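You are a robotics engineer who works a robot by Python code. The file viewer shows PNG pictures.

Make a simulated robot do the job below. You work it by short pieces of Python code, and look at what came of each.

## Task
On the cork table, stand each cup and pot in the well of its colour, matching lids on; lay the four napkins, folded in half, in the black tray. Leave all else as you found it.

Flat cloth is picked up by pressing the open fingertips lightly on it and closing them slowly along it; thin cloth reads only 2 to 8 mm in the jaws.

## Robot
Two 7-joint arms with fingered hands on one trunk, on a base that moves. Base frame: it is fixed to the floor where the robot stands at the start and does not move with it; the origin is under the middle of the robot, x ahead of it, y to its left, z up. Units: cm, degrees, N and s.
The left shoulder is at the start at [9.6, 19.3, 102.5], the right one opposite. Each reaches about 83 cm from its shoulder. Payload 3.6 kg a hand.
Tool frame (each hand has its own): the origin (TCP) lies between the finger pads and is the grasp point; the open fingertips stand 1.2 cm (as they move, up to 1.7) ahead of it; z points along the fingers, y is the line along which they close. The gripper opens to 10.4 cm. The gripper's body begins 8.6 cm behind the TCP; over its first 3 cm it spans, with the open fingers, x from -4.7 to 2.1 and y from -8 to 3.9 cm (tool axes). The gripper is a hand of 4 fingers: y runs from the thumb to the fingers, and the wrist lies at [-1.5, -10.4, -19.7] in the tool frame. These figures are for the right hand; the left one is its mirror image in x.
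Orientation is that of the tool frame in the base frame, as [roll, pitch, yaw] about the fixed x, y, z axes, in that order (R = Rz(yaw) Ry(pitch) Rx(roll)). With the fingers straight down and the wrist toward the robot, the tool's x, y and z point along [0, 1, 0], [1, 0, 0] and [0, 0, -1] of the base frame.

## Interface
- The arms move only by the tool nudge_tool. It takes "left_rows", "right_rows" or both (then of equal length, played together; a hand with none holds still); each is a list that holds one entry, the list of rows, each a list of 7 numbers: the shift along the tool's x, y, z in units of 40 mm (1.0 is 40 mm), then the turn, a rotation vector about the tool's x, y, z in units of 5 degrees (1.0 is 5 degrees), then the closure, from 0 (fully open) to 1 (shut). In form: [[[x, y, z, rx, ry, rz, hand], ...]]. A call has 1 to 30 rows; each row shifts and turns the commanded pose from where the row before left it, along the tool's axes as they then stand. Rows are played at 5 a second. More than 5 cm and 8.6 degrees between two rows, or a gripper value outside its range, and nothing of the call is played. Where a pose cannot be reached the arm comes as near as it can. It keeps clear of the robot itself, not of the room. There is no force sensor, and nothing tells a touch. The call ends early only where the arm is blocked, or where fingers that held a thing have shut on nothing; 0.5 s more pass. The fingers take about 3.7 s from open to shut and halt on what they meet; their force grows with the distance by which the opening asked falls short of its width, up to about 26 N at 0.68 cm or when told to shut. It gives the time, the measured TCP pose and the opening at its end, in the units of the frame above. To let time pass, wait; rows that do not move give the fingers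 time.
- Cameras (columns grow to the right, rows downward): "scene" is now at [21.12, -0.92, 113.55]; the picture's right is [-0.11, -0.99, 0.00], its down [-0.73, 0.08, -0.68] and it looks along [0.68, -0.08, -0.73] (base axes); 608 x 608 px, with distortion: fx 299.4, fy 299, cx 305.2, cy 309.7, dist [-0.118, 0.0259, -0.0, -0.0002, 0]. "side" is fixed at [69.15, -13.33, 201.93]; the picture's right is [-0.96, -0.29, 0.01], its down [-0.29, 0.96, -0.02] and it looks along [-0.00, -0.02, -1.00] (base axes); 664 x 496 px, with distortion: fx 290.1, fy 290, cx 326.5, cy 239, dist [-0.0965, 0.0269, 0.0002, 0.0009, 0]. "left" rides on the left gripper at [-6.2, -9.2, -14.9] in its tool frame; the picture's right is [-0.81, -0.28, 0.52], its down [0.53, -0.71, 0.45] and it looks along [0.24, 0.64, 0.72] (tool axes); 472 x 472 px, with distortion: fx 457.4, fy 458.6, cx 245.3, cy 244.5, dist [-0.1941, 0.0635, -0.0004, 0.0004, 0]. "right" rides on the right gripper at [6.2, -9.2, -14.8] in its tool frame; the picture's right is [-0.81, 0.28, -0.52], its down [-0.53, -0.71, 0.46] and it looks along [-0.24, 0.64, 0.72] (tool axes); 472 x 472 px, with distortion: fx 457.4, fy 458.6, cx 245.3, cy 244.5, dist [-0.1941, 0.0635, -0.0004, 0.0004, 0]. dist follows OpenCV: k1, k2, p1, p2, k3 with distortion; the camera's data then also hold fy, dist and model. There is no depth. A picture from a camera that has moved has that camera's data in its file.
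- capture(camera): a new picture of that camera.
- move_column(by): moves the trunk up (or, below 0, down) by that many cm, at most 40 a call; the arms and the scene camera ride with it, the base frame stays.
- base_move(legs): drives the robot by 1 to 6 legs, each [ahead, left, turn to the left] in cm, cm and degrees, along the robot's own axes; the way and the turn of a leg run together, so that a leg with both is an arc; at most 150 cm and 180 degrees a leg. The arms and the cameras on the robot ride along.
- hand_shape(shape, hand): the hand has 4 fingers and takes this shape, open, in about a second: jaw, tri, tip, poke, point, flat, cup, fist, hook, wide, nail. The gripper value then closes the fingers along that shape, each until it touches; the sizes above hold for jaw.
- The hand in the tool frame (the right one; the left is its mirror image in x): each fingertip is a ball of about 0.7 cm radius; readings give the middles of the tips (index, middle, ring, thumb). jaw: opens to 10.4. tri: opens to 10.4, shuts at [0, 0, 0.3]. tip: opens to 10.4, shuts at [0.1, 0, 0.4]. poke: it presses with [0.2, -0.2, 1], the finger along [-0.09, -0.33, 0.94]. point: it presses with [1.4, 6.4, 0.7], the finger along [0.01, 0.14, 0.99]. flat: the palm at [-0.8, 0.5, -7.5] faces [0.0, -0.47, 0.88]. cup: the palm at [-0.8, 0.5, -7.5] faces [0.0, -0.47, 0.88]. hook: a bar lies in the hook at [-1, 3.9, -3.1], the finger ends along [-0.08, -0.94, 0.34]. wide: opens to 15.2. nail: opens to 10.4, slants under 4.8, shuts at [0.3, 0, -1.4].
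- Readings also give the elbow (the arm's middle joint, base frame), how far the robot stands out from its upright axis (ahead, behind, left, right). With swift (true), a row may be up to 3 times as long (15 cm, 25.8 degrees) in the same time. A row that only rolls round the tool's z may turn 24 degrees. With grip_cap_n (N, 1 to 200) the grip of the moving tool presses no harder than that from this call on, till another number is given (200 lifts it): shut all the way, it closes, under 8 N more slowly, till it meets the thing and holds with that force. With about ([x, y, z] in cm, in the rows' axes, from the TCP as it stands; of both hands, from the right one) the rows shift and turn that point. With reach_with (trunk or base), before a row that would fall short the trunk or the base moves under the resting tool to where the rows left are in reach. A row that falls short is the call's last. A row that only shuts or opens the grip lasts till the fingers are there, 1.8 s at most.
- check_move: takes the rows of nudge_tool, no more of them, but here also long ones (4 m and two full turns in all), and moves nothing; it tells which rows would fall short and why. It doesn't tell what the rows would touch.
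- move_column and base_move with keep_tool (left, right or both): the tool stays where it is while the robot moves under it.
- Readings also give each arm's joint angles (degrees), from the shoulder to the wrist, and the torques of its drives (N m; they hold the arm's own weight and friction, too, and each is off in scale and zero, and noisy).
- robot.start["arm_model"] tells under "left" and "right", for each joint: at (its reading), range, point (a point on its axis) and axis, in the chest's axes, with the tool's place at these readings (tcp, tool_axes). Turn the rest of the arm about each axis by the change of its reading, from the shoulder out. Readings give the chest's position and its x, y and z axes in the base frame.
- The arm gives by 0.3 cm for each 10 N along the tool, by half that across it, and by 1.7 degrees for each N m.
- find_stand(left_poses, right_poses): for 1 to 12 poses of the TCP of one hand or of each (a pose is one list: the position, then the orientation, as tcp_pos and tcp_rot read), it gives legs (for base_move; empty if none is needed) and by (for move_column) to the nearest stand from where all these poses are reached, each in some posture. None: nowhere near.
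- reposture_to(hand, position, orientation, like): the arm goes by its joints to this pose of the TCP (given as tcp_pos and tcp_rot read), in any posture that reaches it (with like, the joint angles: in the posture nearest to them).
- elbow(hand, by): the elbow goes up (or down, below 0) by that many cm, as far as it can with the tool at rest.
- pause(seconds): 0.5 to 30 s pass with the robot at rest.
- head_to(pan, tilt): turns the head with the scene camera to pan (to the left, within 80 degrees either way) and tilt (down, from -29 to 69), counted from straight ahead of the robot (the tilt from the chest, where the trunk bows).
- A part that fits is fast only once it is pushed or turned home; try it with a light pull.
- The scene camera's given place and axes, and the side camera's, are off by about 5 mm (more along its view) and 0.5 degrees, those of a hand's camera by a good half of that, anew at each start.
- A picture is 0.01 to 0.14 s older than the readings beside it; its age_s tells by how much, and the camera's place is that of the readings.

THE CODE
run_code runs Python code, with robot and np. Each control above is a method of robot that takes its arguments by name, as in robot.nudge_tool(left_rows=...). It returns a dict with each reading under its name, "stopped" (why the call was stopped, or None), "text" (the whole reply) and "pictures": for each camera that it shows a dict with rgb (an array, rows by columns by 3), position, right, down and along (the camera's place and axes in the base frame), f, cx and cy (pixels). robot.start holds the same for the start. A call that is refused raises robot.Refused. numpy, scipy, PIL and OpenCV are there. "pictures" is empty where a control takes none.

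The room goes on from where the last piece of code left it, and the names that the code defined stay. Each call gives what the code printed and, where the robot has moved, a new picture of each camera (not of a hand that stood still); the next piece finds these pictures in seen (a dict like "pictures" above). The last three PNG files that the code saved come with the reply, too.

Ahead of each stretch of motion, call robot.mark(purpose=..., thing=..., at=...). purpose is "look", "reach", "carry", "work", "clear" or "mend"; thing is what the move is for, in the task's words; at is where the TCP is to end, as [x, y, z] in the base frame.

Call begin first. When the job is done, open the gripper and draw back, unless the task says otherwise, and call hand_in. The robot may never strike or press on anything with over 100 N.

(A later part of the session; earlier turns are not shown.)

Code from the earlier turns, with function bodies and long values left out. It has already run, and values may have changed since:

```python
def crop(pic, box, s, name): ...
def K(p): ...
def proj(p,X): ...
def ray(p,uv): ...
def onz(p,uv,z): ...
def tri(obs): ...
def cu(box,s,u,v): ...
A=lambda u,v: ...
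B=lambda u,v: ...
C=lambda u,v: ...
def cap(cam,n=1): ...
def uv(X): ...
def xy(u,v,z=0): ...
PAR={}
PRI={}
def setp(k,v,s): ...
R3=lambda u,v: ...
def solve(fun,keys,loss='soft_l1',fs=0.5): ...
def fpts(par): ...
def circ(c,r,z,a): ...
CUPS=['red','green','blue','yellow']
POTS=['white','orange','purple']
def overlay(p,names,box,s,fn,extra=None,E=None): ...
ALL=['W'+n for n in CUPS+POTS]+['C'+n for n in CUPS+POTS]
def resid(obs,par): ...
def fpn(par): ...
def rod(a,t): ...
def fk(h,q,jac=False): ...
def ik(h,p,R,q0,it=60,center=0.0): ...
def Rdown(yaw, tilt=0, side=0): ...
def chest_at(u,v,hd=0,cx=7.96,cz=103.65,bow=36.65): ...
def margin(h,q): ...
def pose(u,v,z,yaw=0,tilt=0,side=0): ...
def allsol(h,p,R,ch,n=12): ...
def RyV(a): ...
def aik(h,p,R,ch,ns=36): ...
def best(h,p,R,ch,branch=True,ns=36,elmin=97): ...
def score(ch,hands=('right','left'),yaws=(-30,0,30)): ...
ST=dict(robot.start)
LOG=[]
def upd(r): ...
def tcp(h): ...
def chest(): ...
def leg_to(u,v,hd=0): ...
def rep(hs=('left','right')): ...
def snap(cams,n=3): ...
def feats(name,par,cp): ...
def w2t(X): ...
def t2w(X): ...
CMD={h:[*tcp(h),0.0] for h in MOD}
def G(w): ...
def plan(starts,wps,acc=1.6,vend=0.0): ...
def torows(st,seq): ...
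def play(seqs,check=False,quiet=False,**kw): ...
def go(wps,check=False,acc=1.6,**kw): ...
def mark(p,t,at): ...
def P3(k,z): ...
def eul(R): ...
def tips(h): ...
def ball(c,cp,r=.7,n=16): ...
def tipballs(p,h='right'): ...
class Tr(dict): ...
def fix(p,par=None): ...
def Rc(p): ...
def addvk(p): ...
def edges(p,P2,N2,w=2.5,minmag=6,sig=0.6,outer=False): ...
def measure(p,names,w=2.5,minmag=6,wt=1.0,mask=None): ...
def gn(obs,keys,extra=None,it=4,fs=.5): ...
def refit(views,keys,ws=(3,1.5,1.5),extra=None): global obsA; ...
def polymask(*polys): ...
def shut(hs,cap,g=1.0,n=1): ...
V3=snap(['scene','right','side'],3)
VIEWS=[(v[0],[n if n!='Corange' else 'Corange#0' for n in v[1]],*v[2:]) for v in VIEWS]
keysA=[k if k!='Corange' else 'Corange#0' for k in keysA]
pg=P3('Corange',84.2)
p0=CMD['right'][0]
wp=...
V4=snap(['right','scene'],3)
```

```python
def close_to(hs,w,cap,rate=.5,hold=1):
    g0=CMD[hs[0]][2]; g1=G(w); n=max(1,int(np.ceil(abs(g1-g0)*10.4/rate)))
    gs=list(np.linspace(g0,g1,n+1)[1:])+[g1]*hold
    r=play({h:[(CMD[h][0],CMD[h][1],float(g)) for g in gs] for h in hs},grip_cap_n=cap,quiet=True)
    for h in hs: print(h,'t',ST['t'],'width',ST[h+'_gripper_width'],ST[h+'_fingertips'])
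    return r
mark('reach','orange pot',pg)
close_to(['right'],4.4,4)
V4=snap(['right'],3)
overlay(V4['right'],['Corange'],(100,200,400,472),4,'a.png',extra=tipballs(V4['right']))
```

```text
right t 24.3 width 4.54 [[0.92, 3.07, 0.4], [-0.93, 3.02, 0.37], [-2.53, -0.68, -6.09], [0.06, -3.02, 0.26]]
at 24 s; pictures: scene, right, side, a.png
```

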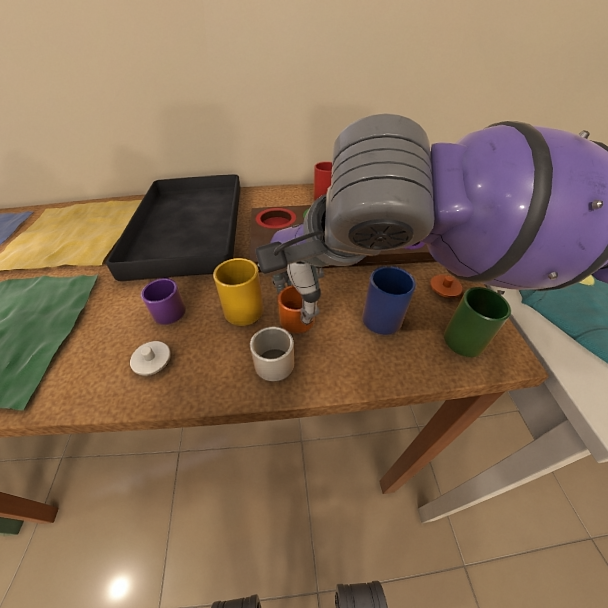

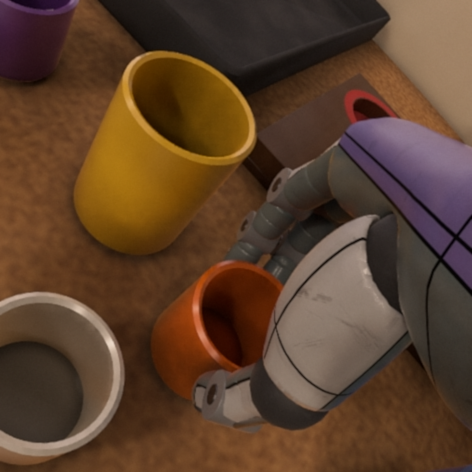

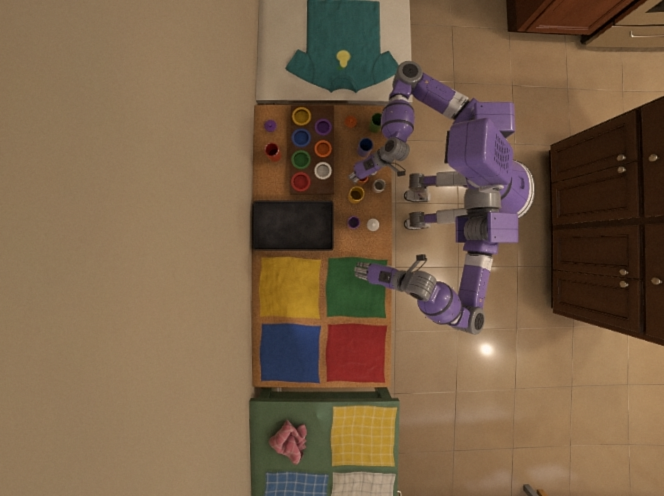

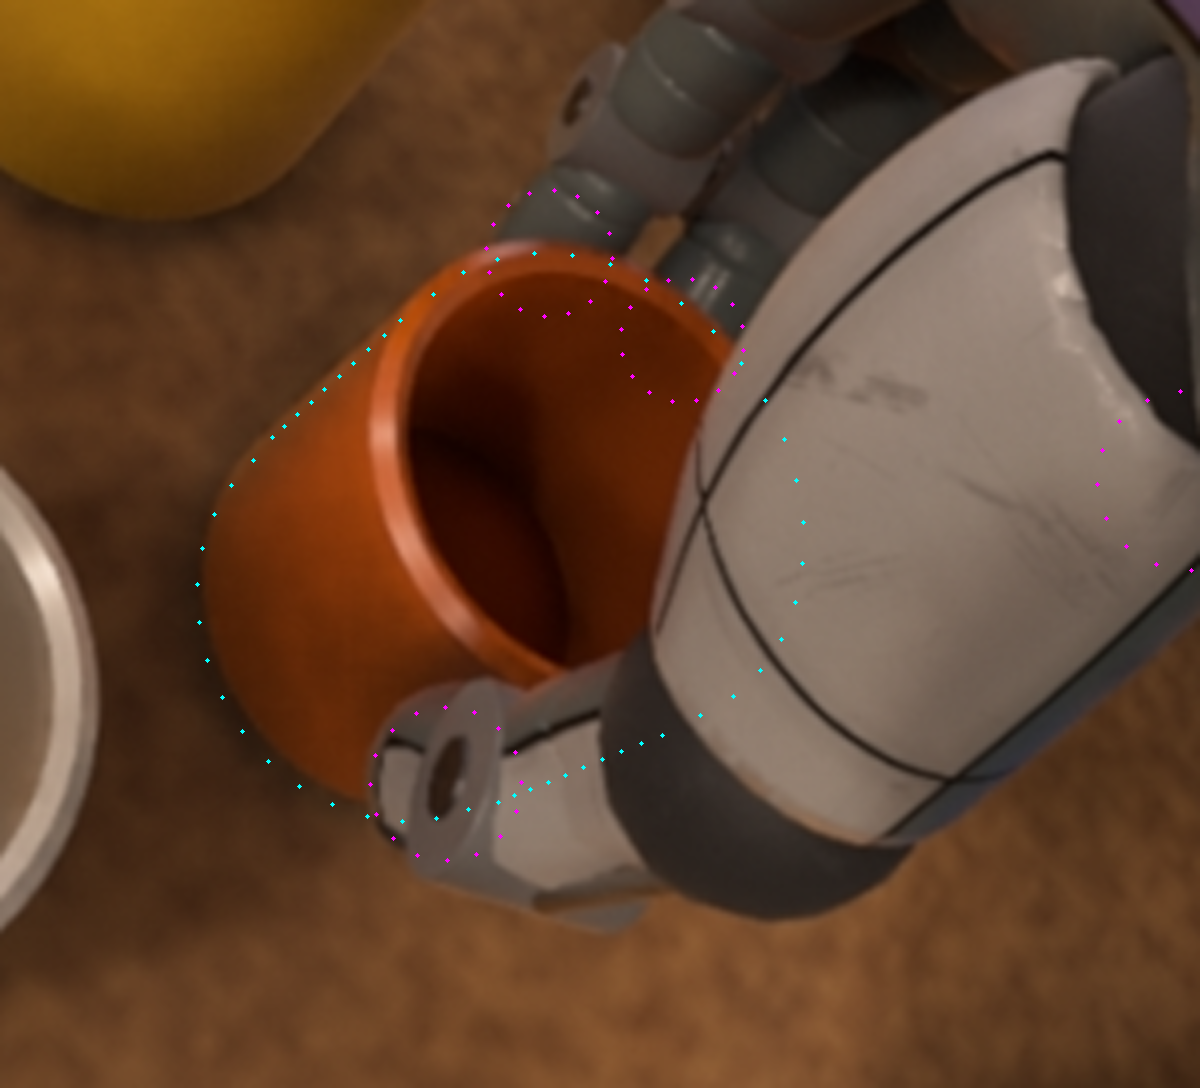

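```python
close_to(['right'],4.05,4,hold=1)
mark('carry','orange pot',P3('Worange',84.8))
go([dict(right=(pg+[0,0,3.5],None,None),v=1.2)])
print(ST['right_gripper_width'],ST['right_fingertips'])
V4=snap(['right','scene'],3)
PAR['Corange#h']=np.array([*PAR['Corange'],PAR['table'][0]+3.5,0,0])
overlay(V4['right'],['Corange#h'],(100,200,400,472),4,'a.png',extra=tipballs(V4['right']))
```

```text
right t 24.9 width 4.51 [[0.92, 3.07, 0.4], [-0.93, 3.02, 0.37], [-2.54, -0.57, -6.21], [0.06, -3.02, 0.26]]
right rows 4 err [-0.03 -0.01  0.01] [0.2 0.1 0.3]
4.51 [[0.92, 3.07, 0.4], [-0.93, 3.02, 0.37], [-2.54, -0.57, -6.21], [0.06, -3.02, 0.26]]
at 26 s; pictures: scene, right, side, a.png
```

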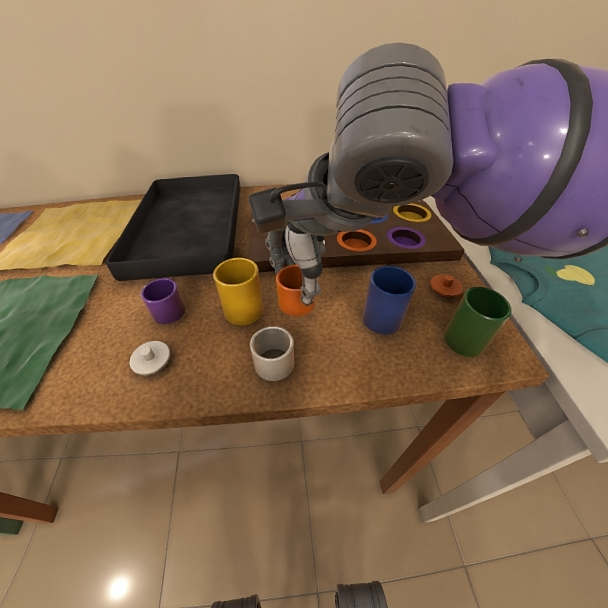

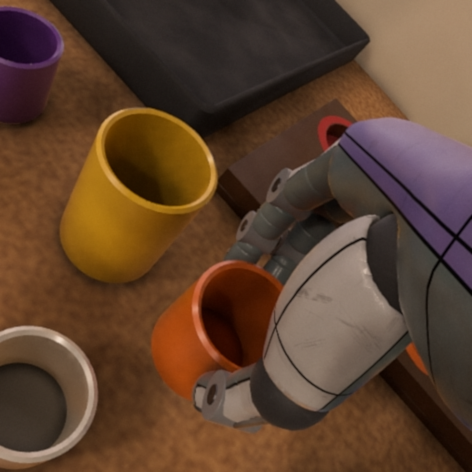

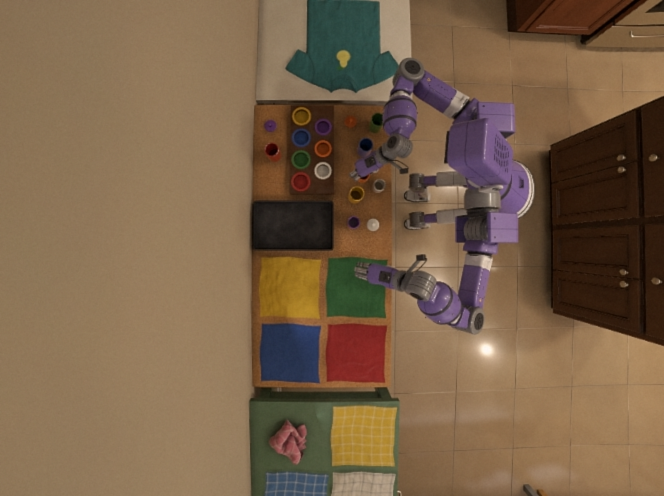

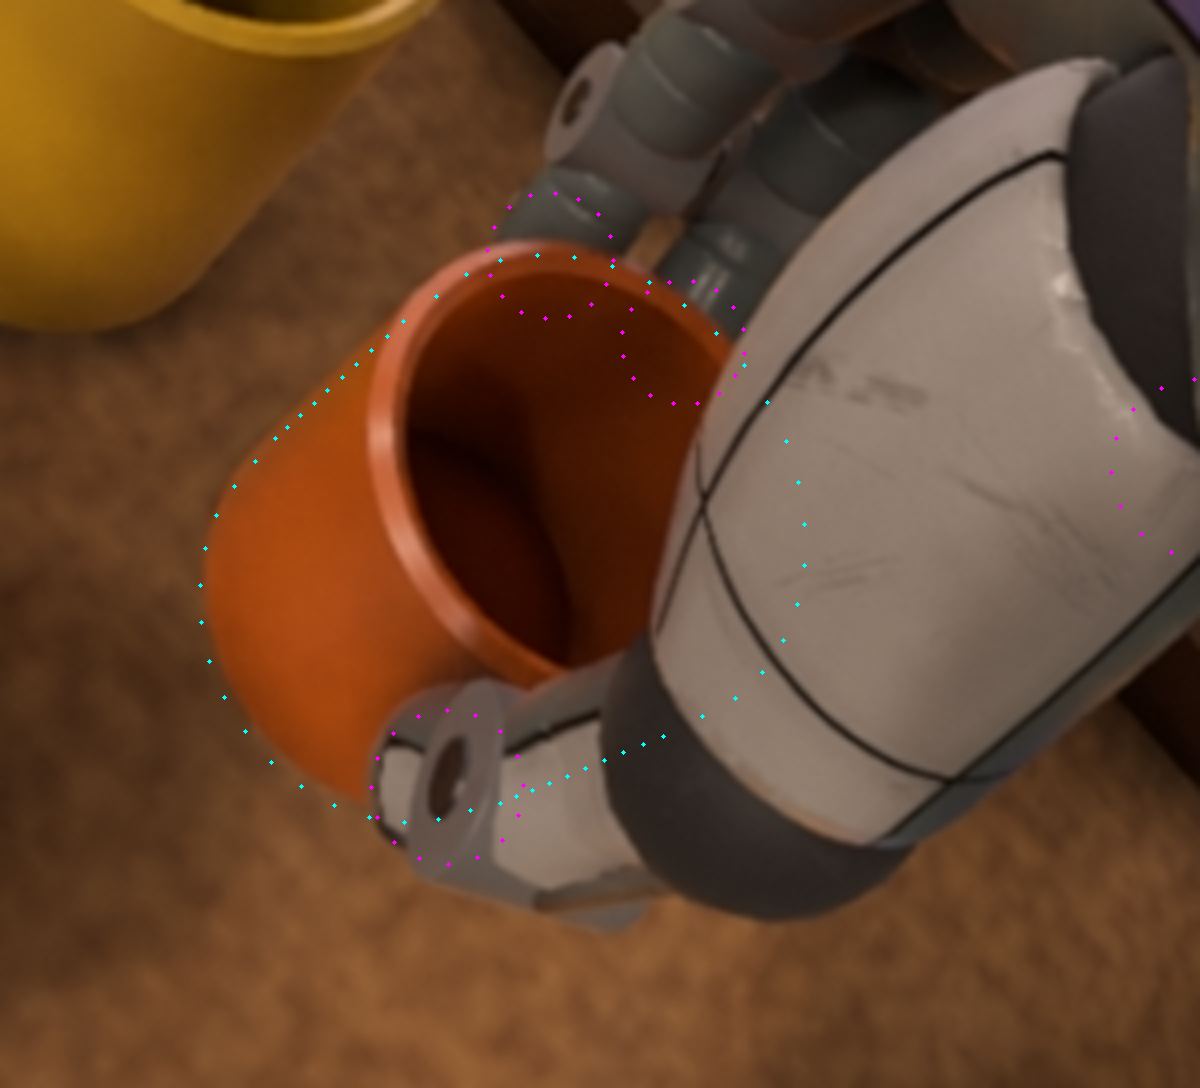

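```python
HANDGRIP=polymask([(188,380),(215,365),(245,360),(258,340),(272,290),(285,265),(268,255),(220,258),(240,205),(290,155),(335,135),(360,110),(480,110),(480,440),(440,410),(410,350),(325,420),(290,436),(250,438),(190,415)])
def fit_held(col,V,tilt=True,scene=True,zguess=None):
    k='C'+col+'#h'; p,R=tcp('right'); pw=t2w(p)
    c=pw+R@HOLD; PAR[k]=np.array([c[0],c[1],c[2],0,0]); PRI[k]=(PAR[k].copy(),np.array([.3,.3,.15,1.5,1.5]))
    views=[(V['right'],[k],lambda P2,X,n:HANDGRIP(P2,X,n))]
    for w in (6,3,2):
        sd=gn(sum([measure(v[0],v[1],w=w,mask=v[2]) for v in views],[]),[k],it=3,fs=max(.7,w/4))
    off=R.T@(PAR[k][:3]-pw); print('held',PAR[k],'sd',sd[k],'tool offset',off); return off
HOLD=np.array([0,0,84.2-PAR['table'][0]])
HOLD=fit_held('orange',V4)
def over(col,zb,R):  # TCP so that the held thing's base centre is over the well at height zb
    return P3('W'+col,zb)-R@HOLD
Rw=Rdown(35); ph=over('orange',83.3,Rw); p0=CMD['right'][0]
go([dict(right=((p0+ph)/2+[0,0,2],Rdown(28),None),v=3,b=6),dict(right=(ph,Rw,None),v=2.5)])
V5=snap(['right','scene'],3)
HOLD=fit_held('orange',V5)
overlay(V5['right'],['Corange#h','Worange','Wwhite'],(0,150,400,472),3,'a.png')
overlay(V5['scene'],['Corange#h','Worange','Wwhite'],(280,170,420,280),8,'b.png')
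```

```text
held [ 62.15 -44.    83.82   1.68  -0.54] sd [0.05 0.03 0.1  0.51 1.12] tool offset [0.02 0.25 3.89]
right rows 9 err [-0.01 -0.03  0.03] [ 0.2 -0.1  0. ]
held [ 81.13 -51.07  83.28  -0.41  -0.55] sd [0.04 0.04 0.09 0.75 1.04] tool offset [-0.04  0.23  3.94]
at 28 s; pictures: scene, right, side, a.png, b.png
```

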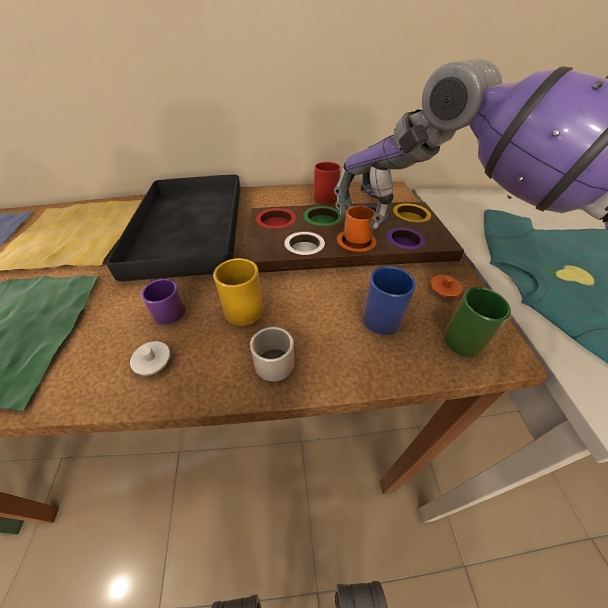

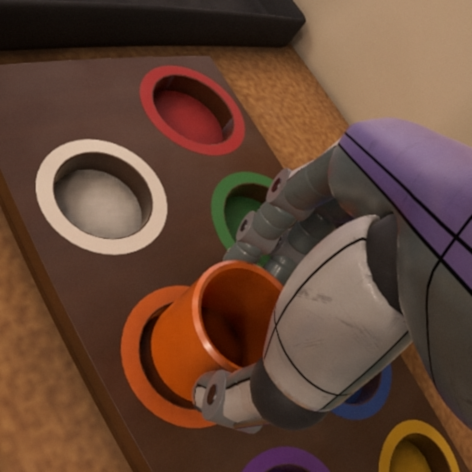

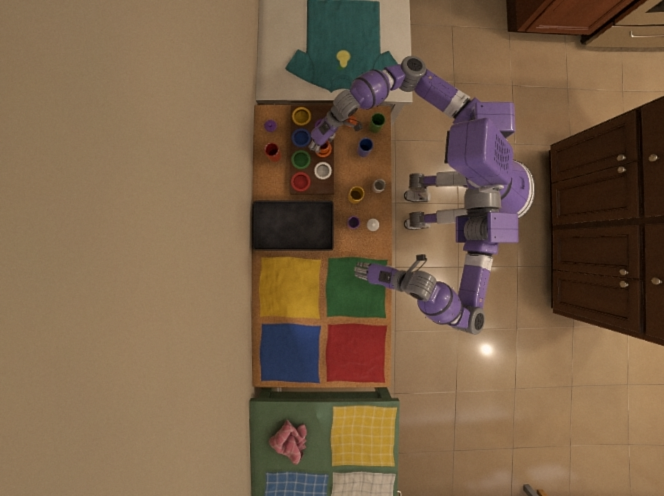

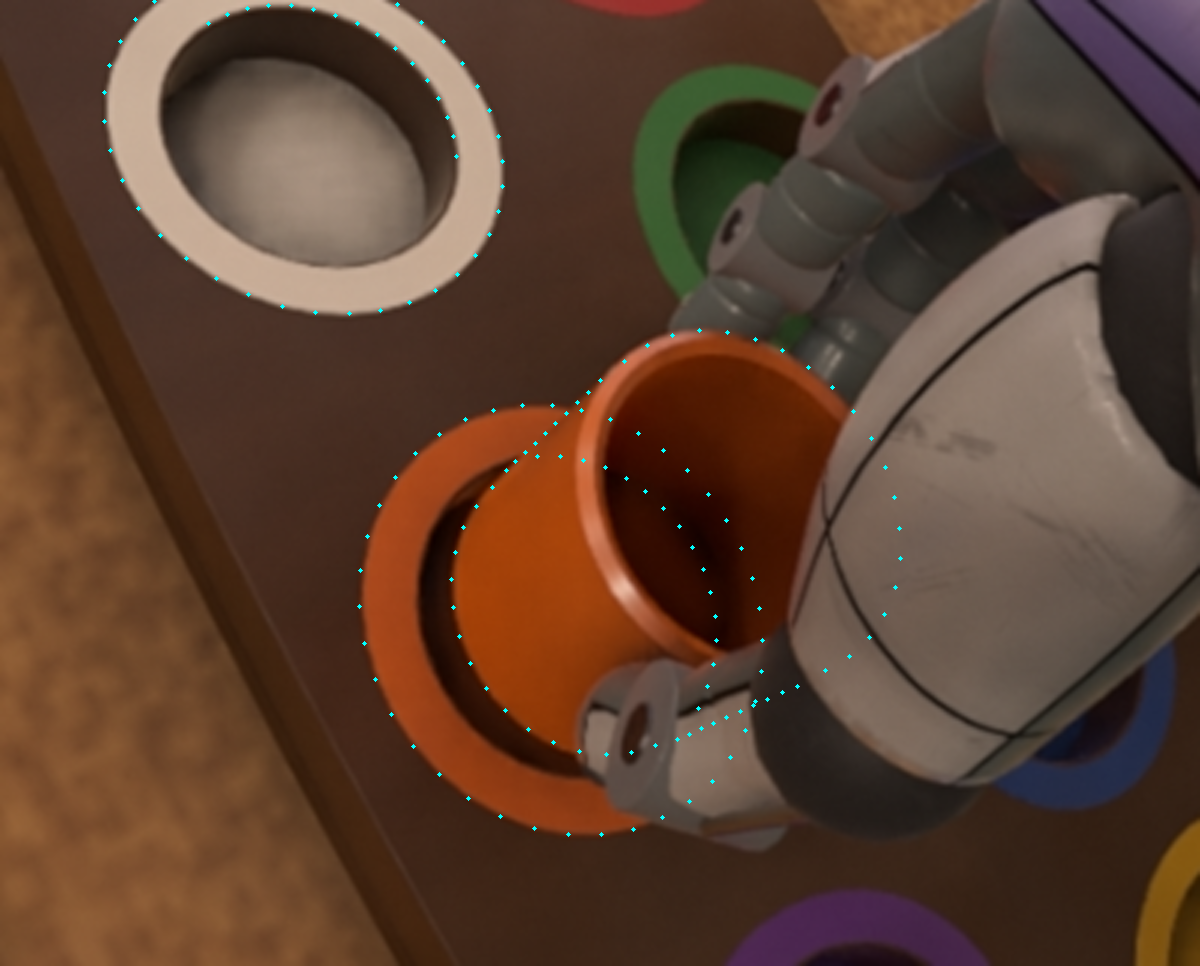

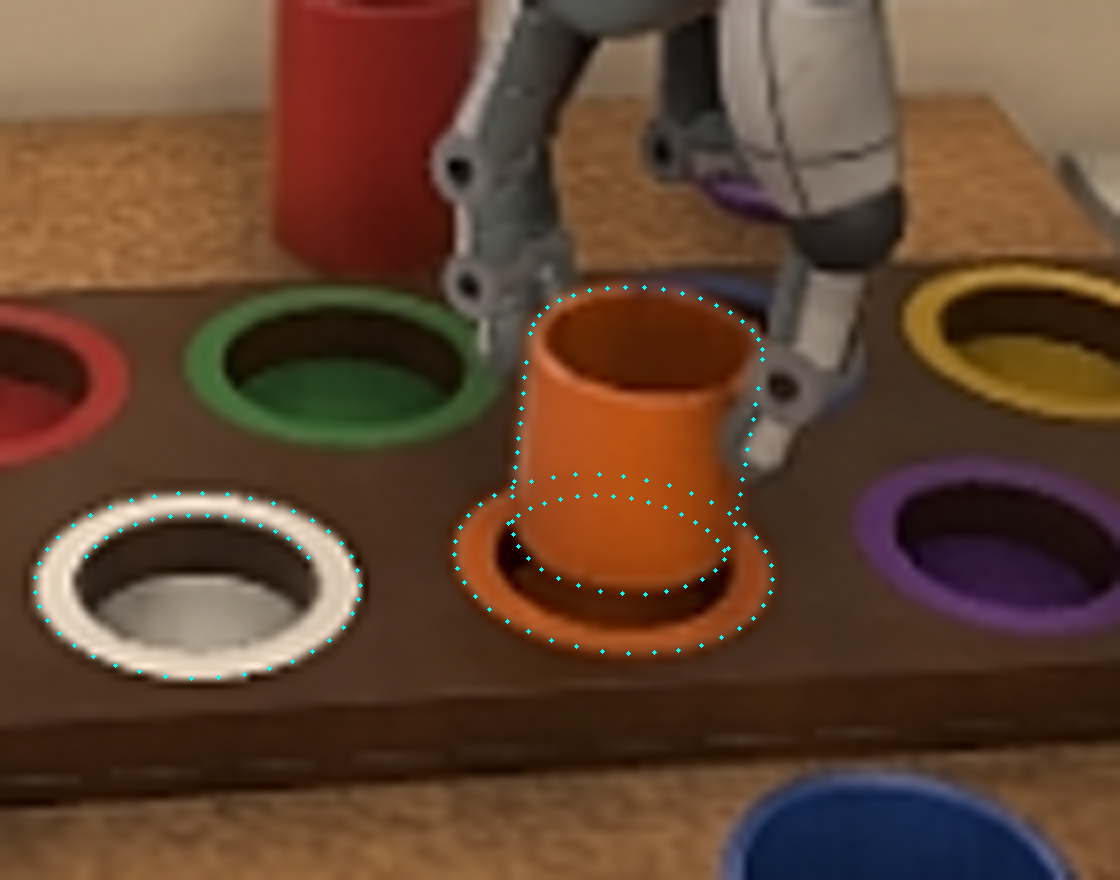

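```python
def seat(col,zb=80.97,v=.6):
    k='C'+col+'#h'; d=np.r_[PAR['W'+col]-PAR[k][:2],0]; p0=CMD['right'][0]; dz=zb-PAR[k][2]; print('corr',d,dz)
    return go([dict(right=(p0+d+[0,0,-.35],None,None),v=.5,b=.1),dict(right=(p0+d+[0,0,dz],None,None),v=v)])
seat('orange')
V6=snap(['right','scene'],3); print(ST['right_gripper_width'],ST['right_fingertips'],ST['right_joint torques'])
fit_held('orange',V6)
overlay(V6['right'],['Corange#h','Worange','Wwhite'],(0,150,400,472),3,'a.png')
overlay(V6['scene'],['Corange#h','Worange','Wwhite'],(280,170,420,280),8,'b.png')
```

```text
corr [-0.03  0.07  0.  ] -2.3112692278730123
right rows 4 err [0.05 0.03 0.09] [ 0.2 -0.1 -0.1]
4.51 [[0.92, 3.07, 0.4], [-0.93, 3.02, 0.37], [-2.54, -0.57, -6.21], [0.06, -3.02, 0.26]] [17.25, 0.59, 6.63, 2.6, 0.21, 0.54, 0.05]
held [ 81.13 -50.88  81.02  -0.09   0.05] sd [0.12 0.08 0.13 0.87 1.25] tool offset [-0.    0.25  3.95]
at 29 s; pictures: scene, right, side, a.png, b.png
```

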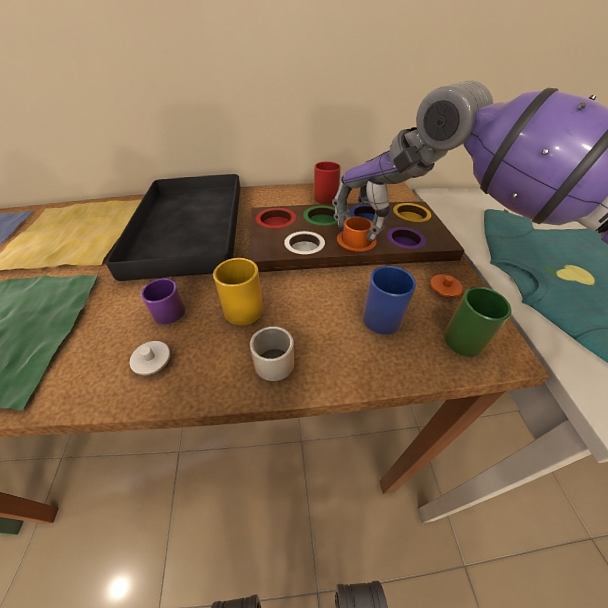

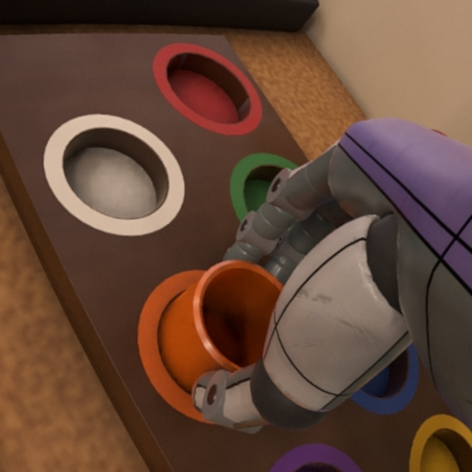

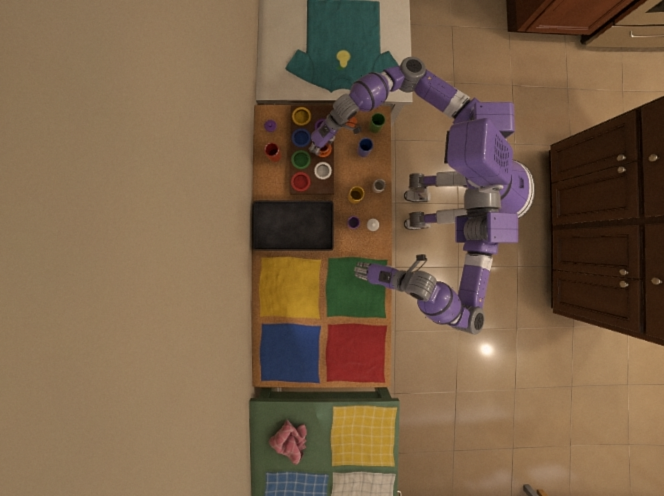

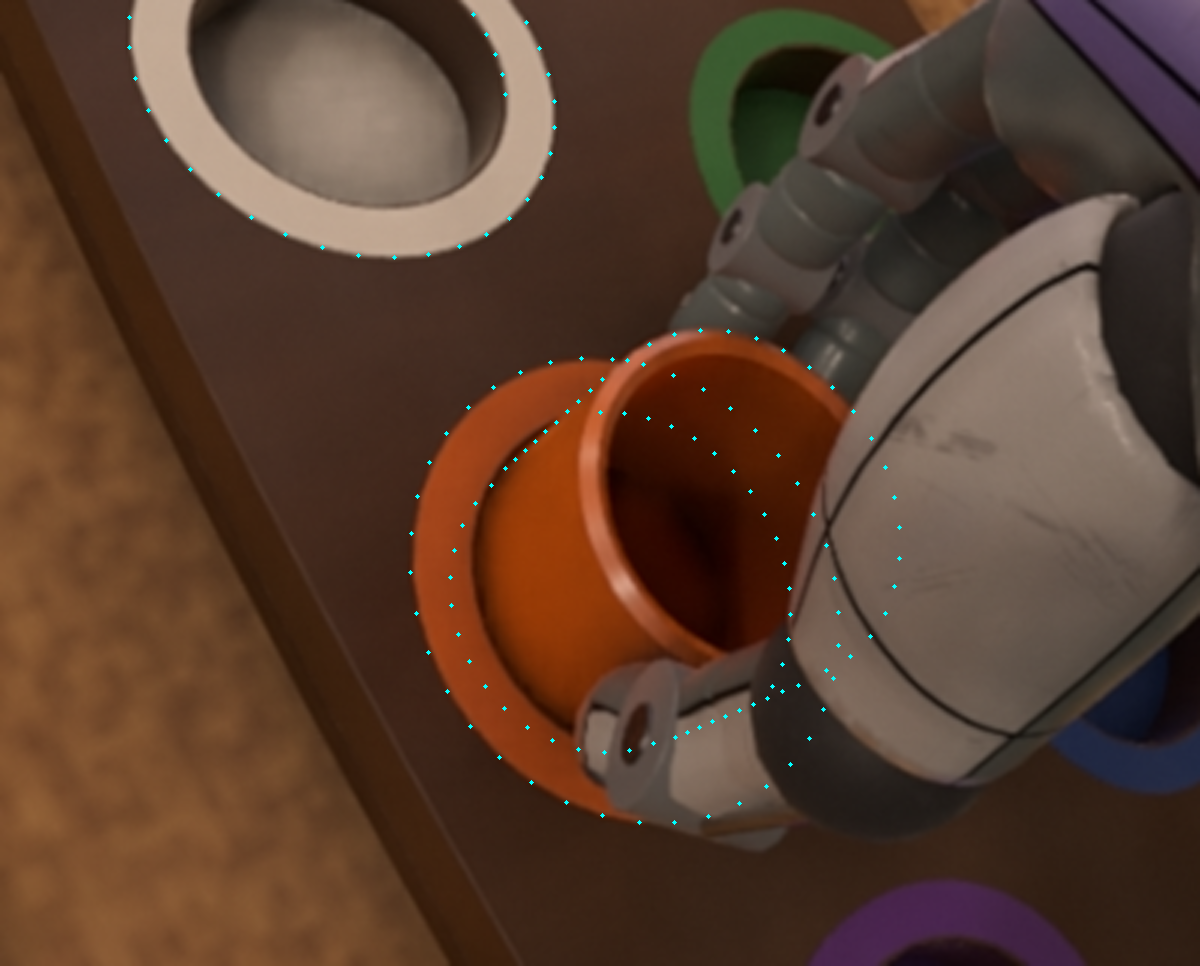

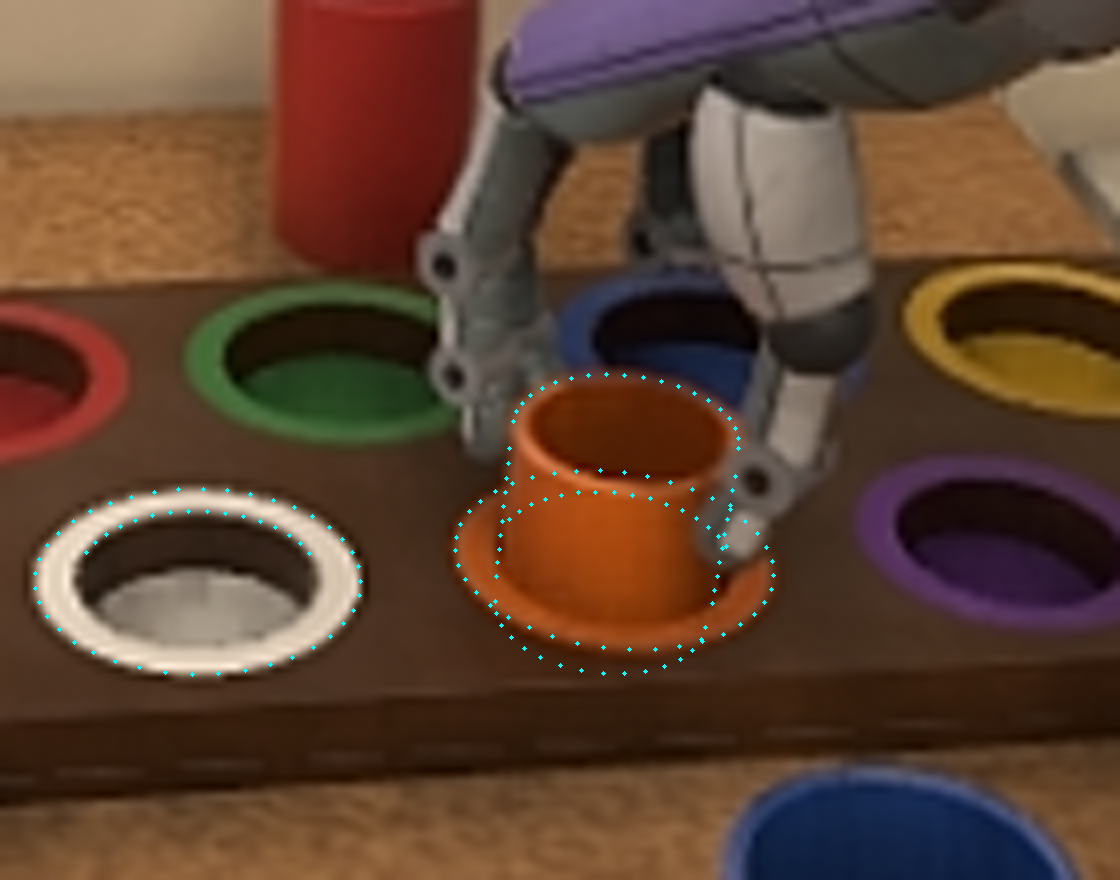

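```python
def release(thing,w,h='right'):
    mark('clear',thing,CMD[h][0]+[0,0,6])
    g0=CMD[h][2]; n=int(np.ceil(abs(G(w)-g0)*10.4/.6))
    return [(CMD[h][0],CMD[h][1],float(g)) for g in np.linspace(g0,G(w),n+1)[1:]]
def do_release(thing,w,h='right'): play({h:release(thing,w,h)},quiet=True)
def approach(thing,pg,yaw,w,ztr=92.5,check=False,h='right'):
    p0,R0,g0=CMD[h]; R1=Rdown(yaw)
    wp=[{h:(np.r_[p0[:2],ztr],R0,None),'v':2.5,'b':3.5},{h:(np.r_[pg[:2],ztr],R1,G(w)),'v':4.2,'b':3.0},{h:(pg+[0,0,2],None,None),'v':2.2},{h:(pg,None,None),'v':1.2}]
    if not check: mark('reach',thing,pg)
    return go(wp,check=check)
def verify_pick(col,V=None):
    V=snap(['right'],2); k='C'+col; old=PAR[k].copy()
    m=polymask([(175,400),(245,360),(258,340),(272,290),(285,275),(230,258),(240,205),(290,155),(335,135),(360,110),(480,110),(480,440),(440,410),(410,350),(325,425),(290,446),(240,468),(180,450)])
    for w in (5,2): gn(measure(V['right'],[k],w=w,mask=m),[k],it=3,fs=1)
    p,R=tcp('right'); print('moved by',PAR[k]-old,'offset in tool',(R.T@(np.r_[PAR[k],0]-t2w(p)))[:2])
    return V
do_release('orange pot',6.8)
pg=P3('Cwhite',84.15)
approach('white pot',pg,70,7.2); rep(['right'])
V=verify_pick('white')
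overlay(V['right'],['Cwhite'],(100,200,400,472),3,'a.png',extra=tipballs(V['right']))
```

```text
right rows 16 err [ 0.02  0.02 -0.04] [-0.  -0.1  0.1]
t 35.2 stopped None base [ -3.95 -56.82] -0.3 chest [20.71, -53.26, 103.59]
right [ 39.33 -56.9   84.11] yaw 70.1 zaxis [0.002, -0.001, -1.0] w 7.1 q [116.6, 41.6, -75.7, 125.4, 79.9, -64.4, 13.6]
moved by [-0.05  0.02] offset in tool [ 0.21 -0.  ]
at 35 s; pictures: scene, right, side, a.png
```

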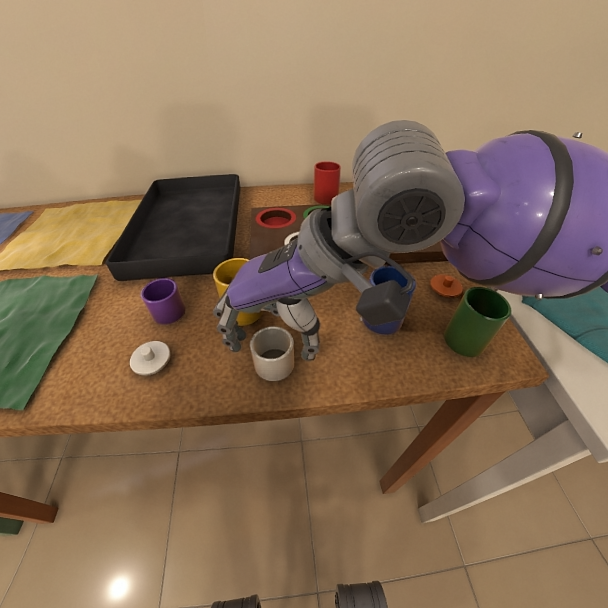

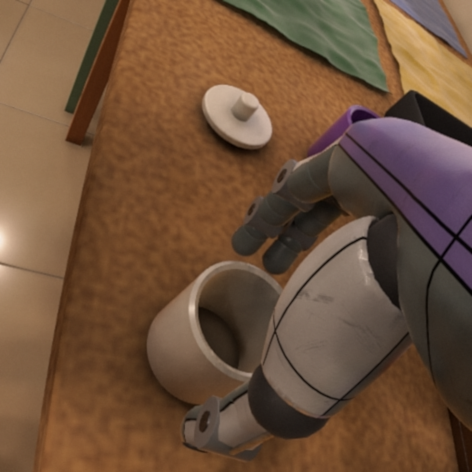

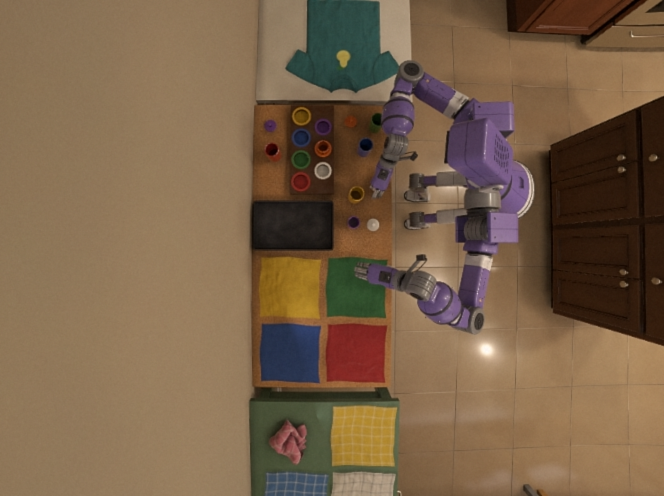

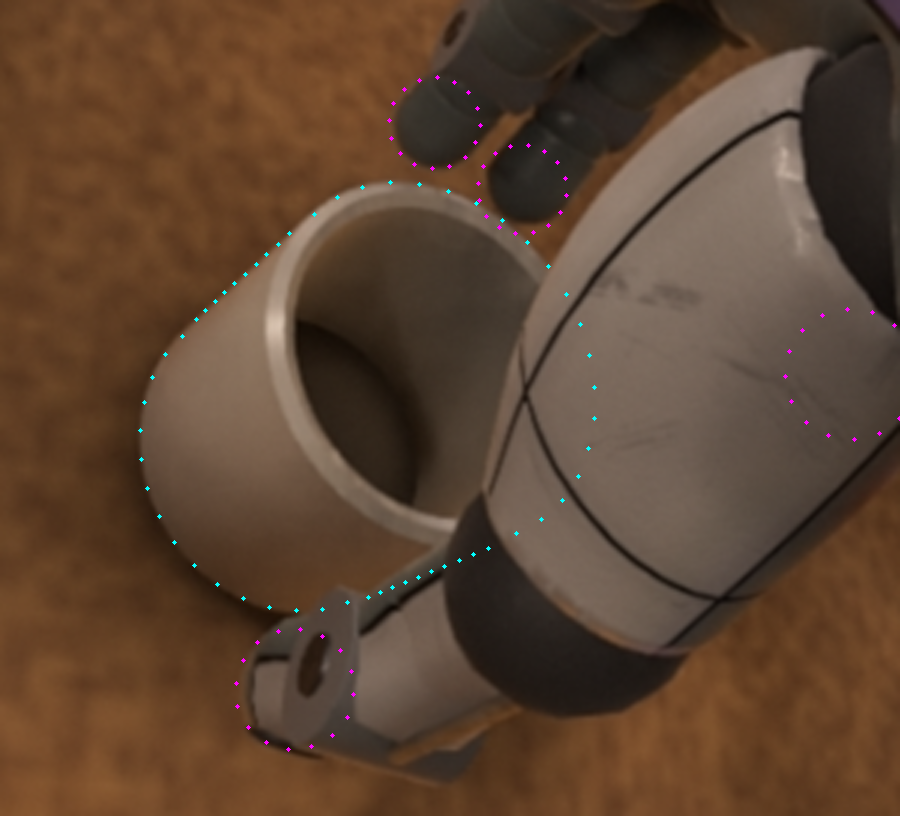

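```python
def carry(col,thing,yaw,ztr,zb=83.3,check=False,via=None):
    p0,R0,g0=CMD['right']; R1=Rdown(yaw); ph=over(col,zb,R1)
    wp=[dict(right=(p0+[0,0,1.2],None,None),v=1.0),dict(right=(np.r_[p0[:2],ztr],None,None),v=2.5,b=3.5),dict(right=(np.r_[ph[:2],ztr],R1,None),v=3.6,b=3),dict(right=(ph,None,None),v=1.8)]
    if not check: mark('carry',thing,ph-[0,0,2.3])
    return go(wp,check=check,acc=1.2)
def hover_look(col):
    global HOLD,VH
    VH=snap(['right','scene'],3); print(ST['right_gripper_width'],ST['right_fingertips'])
    HOLD=fit_held(col,VH); print('well',PAR['W'+col])
    names=['C'+col+'#h']+['W'+n for n in CUPS+POTS]
    overlay(VH['right'],names,(0,100,400,472),3,'a.png'); overlay(VH['scene'],names,(240,150,450,280),6,'b.png')
close_to(['right'],4.05,4,hold=2)
assert ST['right_gripper_width']>4.2
HOLD=np.array([0,.2,84.15-PAR['table'][0]+.08])
carry('white','white pot',45,92)
hover_look('white')
```

```text
right t 38.2 width 4.54 [[1.0, 2.99, 0.39], [-0.91, 2.95, 0.39], [-2.5, -0.59, -6.22], [0.04, -2.93, 0.27]]
right rows 15 err [0.   0.02 0.03] [-0.   0.1 -0.1]
4.54 [[0.92, 3.1, 0.36], [-0.91, 2.95, 0.39], [-2.42, -0.52, -6.21], [0.04, -2.93, 0.27]]
held [ 78.12 -41.81  83.39   0.61   1.54] sd [0.03 0.03 0.09 0.9  0.97] tool offset [0.3  0.27 3.79]
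well [ 78.36 -42.03]
at 42 s; pictures: scene, right, side, a.png, b.png
```

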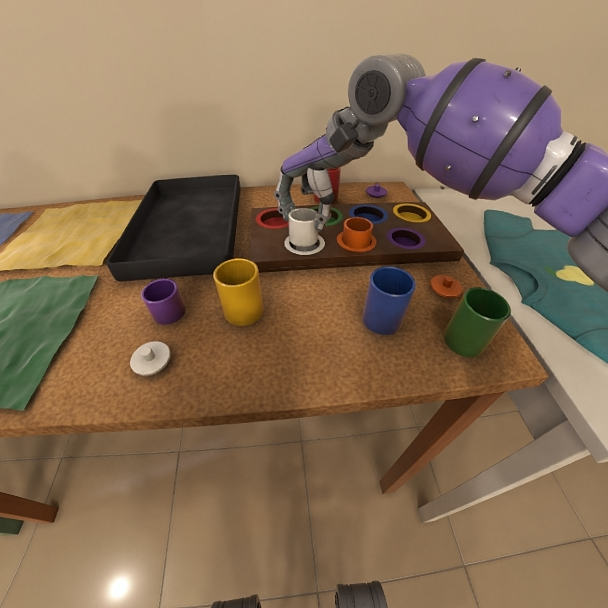

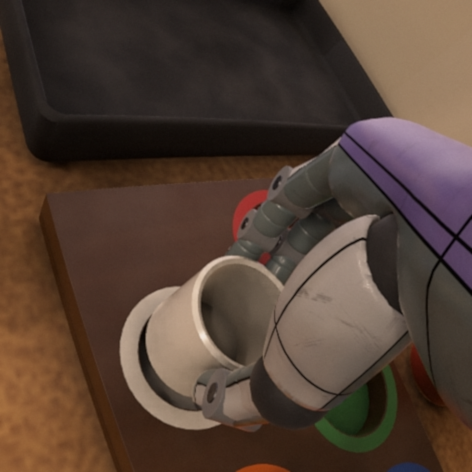

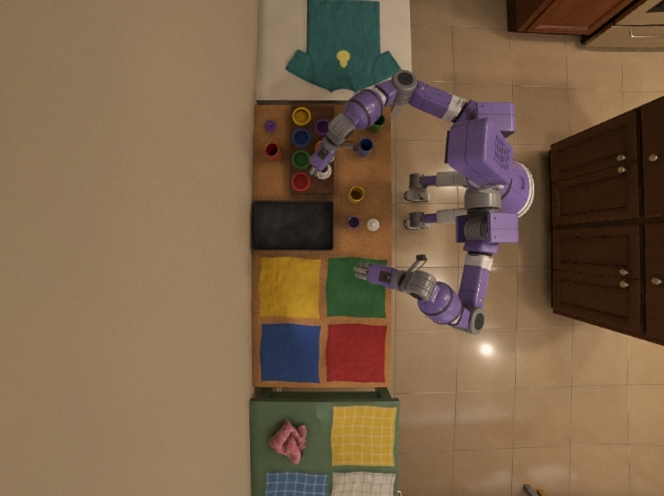

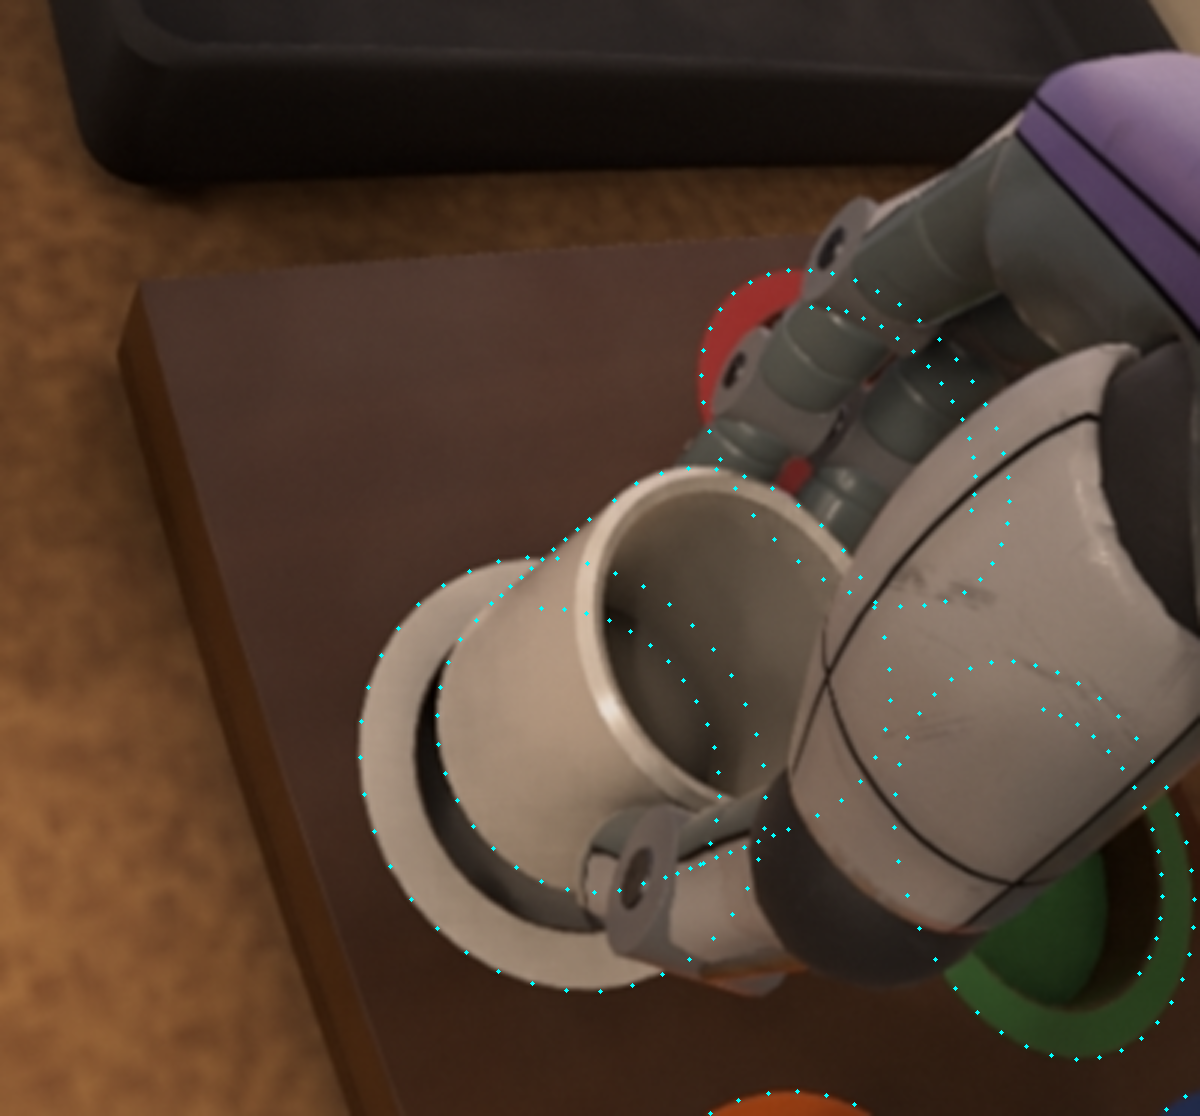

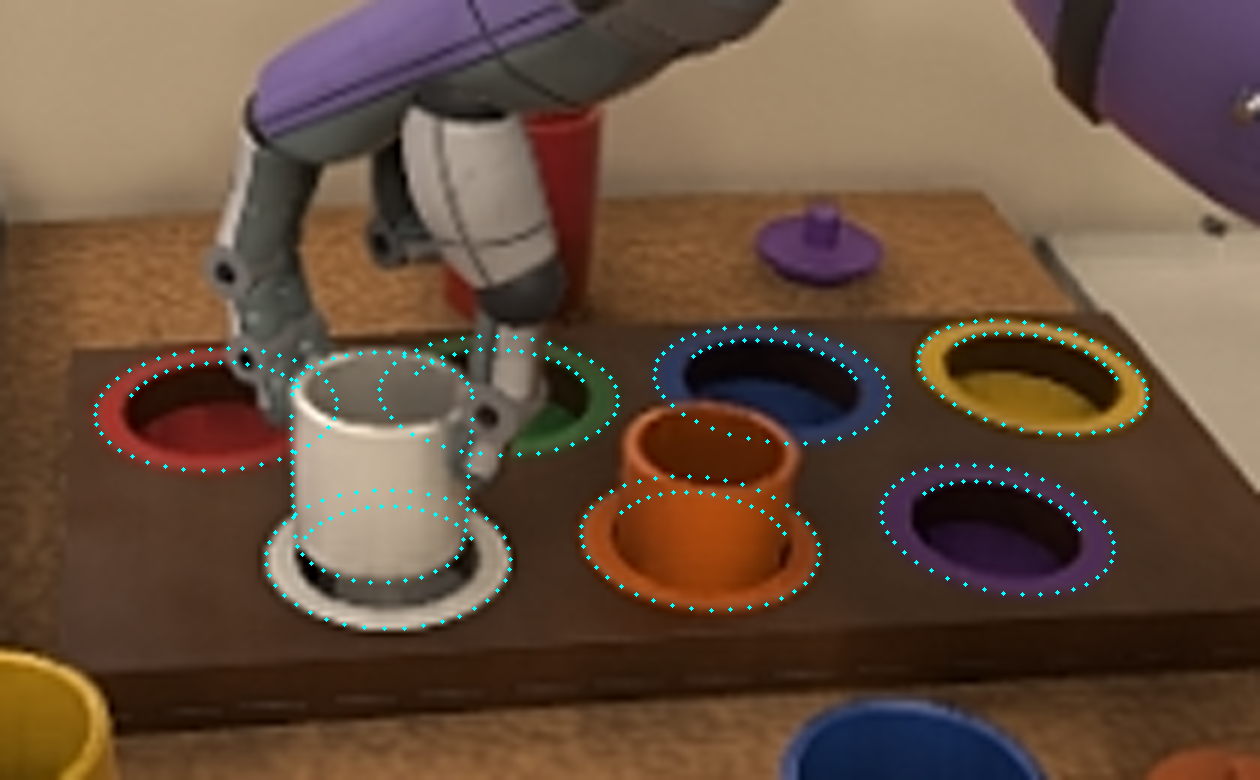

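```python
def seat(col,zb=80.97,v=.6):
    k='C'+col+'#h'; d=np.r_[PAR['W'+col]-PAR[k][:2],0]; p0=CMD['right'][0]; dz=zb-PAR[k][2]; print('corr',d,dz)
    return go([dict(right=(p0+d+[0,0,-.25],None,None),v=.35,b=.08),dict(right=(p0+d+[0,0,dz],None,None),v=v)])
def seated_look(col):
    global VS
    VS=snap(['right','scene'],2); print(ST['right_gripper_width'],ST['right_fingertips'])
    fit_held(col,VS)
    names=['C'+col+'#h','W'+col]
    overlay(VS['right'],names,(60,180,360,472),3,'a.png'); overlay(VS['scene'],names,(240,150,450,280),5,'b.png')
seat('white'); seated_look('white')
```

```text
corr [ 0.24 -0.22  0.  ] -2.4233980286553134
right rows 5 err [0.01 0.02 0.12] [-0.   0.1 -0.1]
4.54 [[0.92, 3.1, 0.36], [-0.91, 2.95, 0.39], [-2.42, -0.52, -6.21], [0.1, -2.9, 0.33]]
held [ 78.52 -42.05  81.07  -0.25   0.21] sd [0.09 0.09 0.13 0.99 1.06] tool offset [0.15 0.32 3.78]
at 43 s; pictures: scene, right, side, a.png, b.png
```

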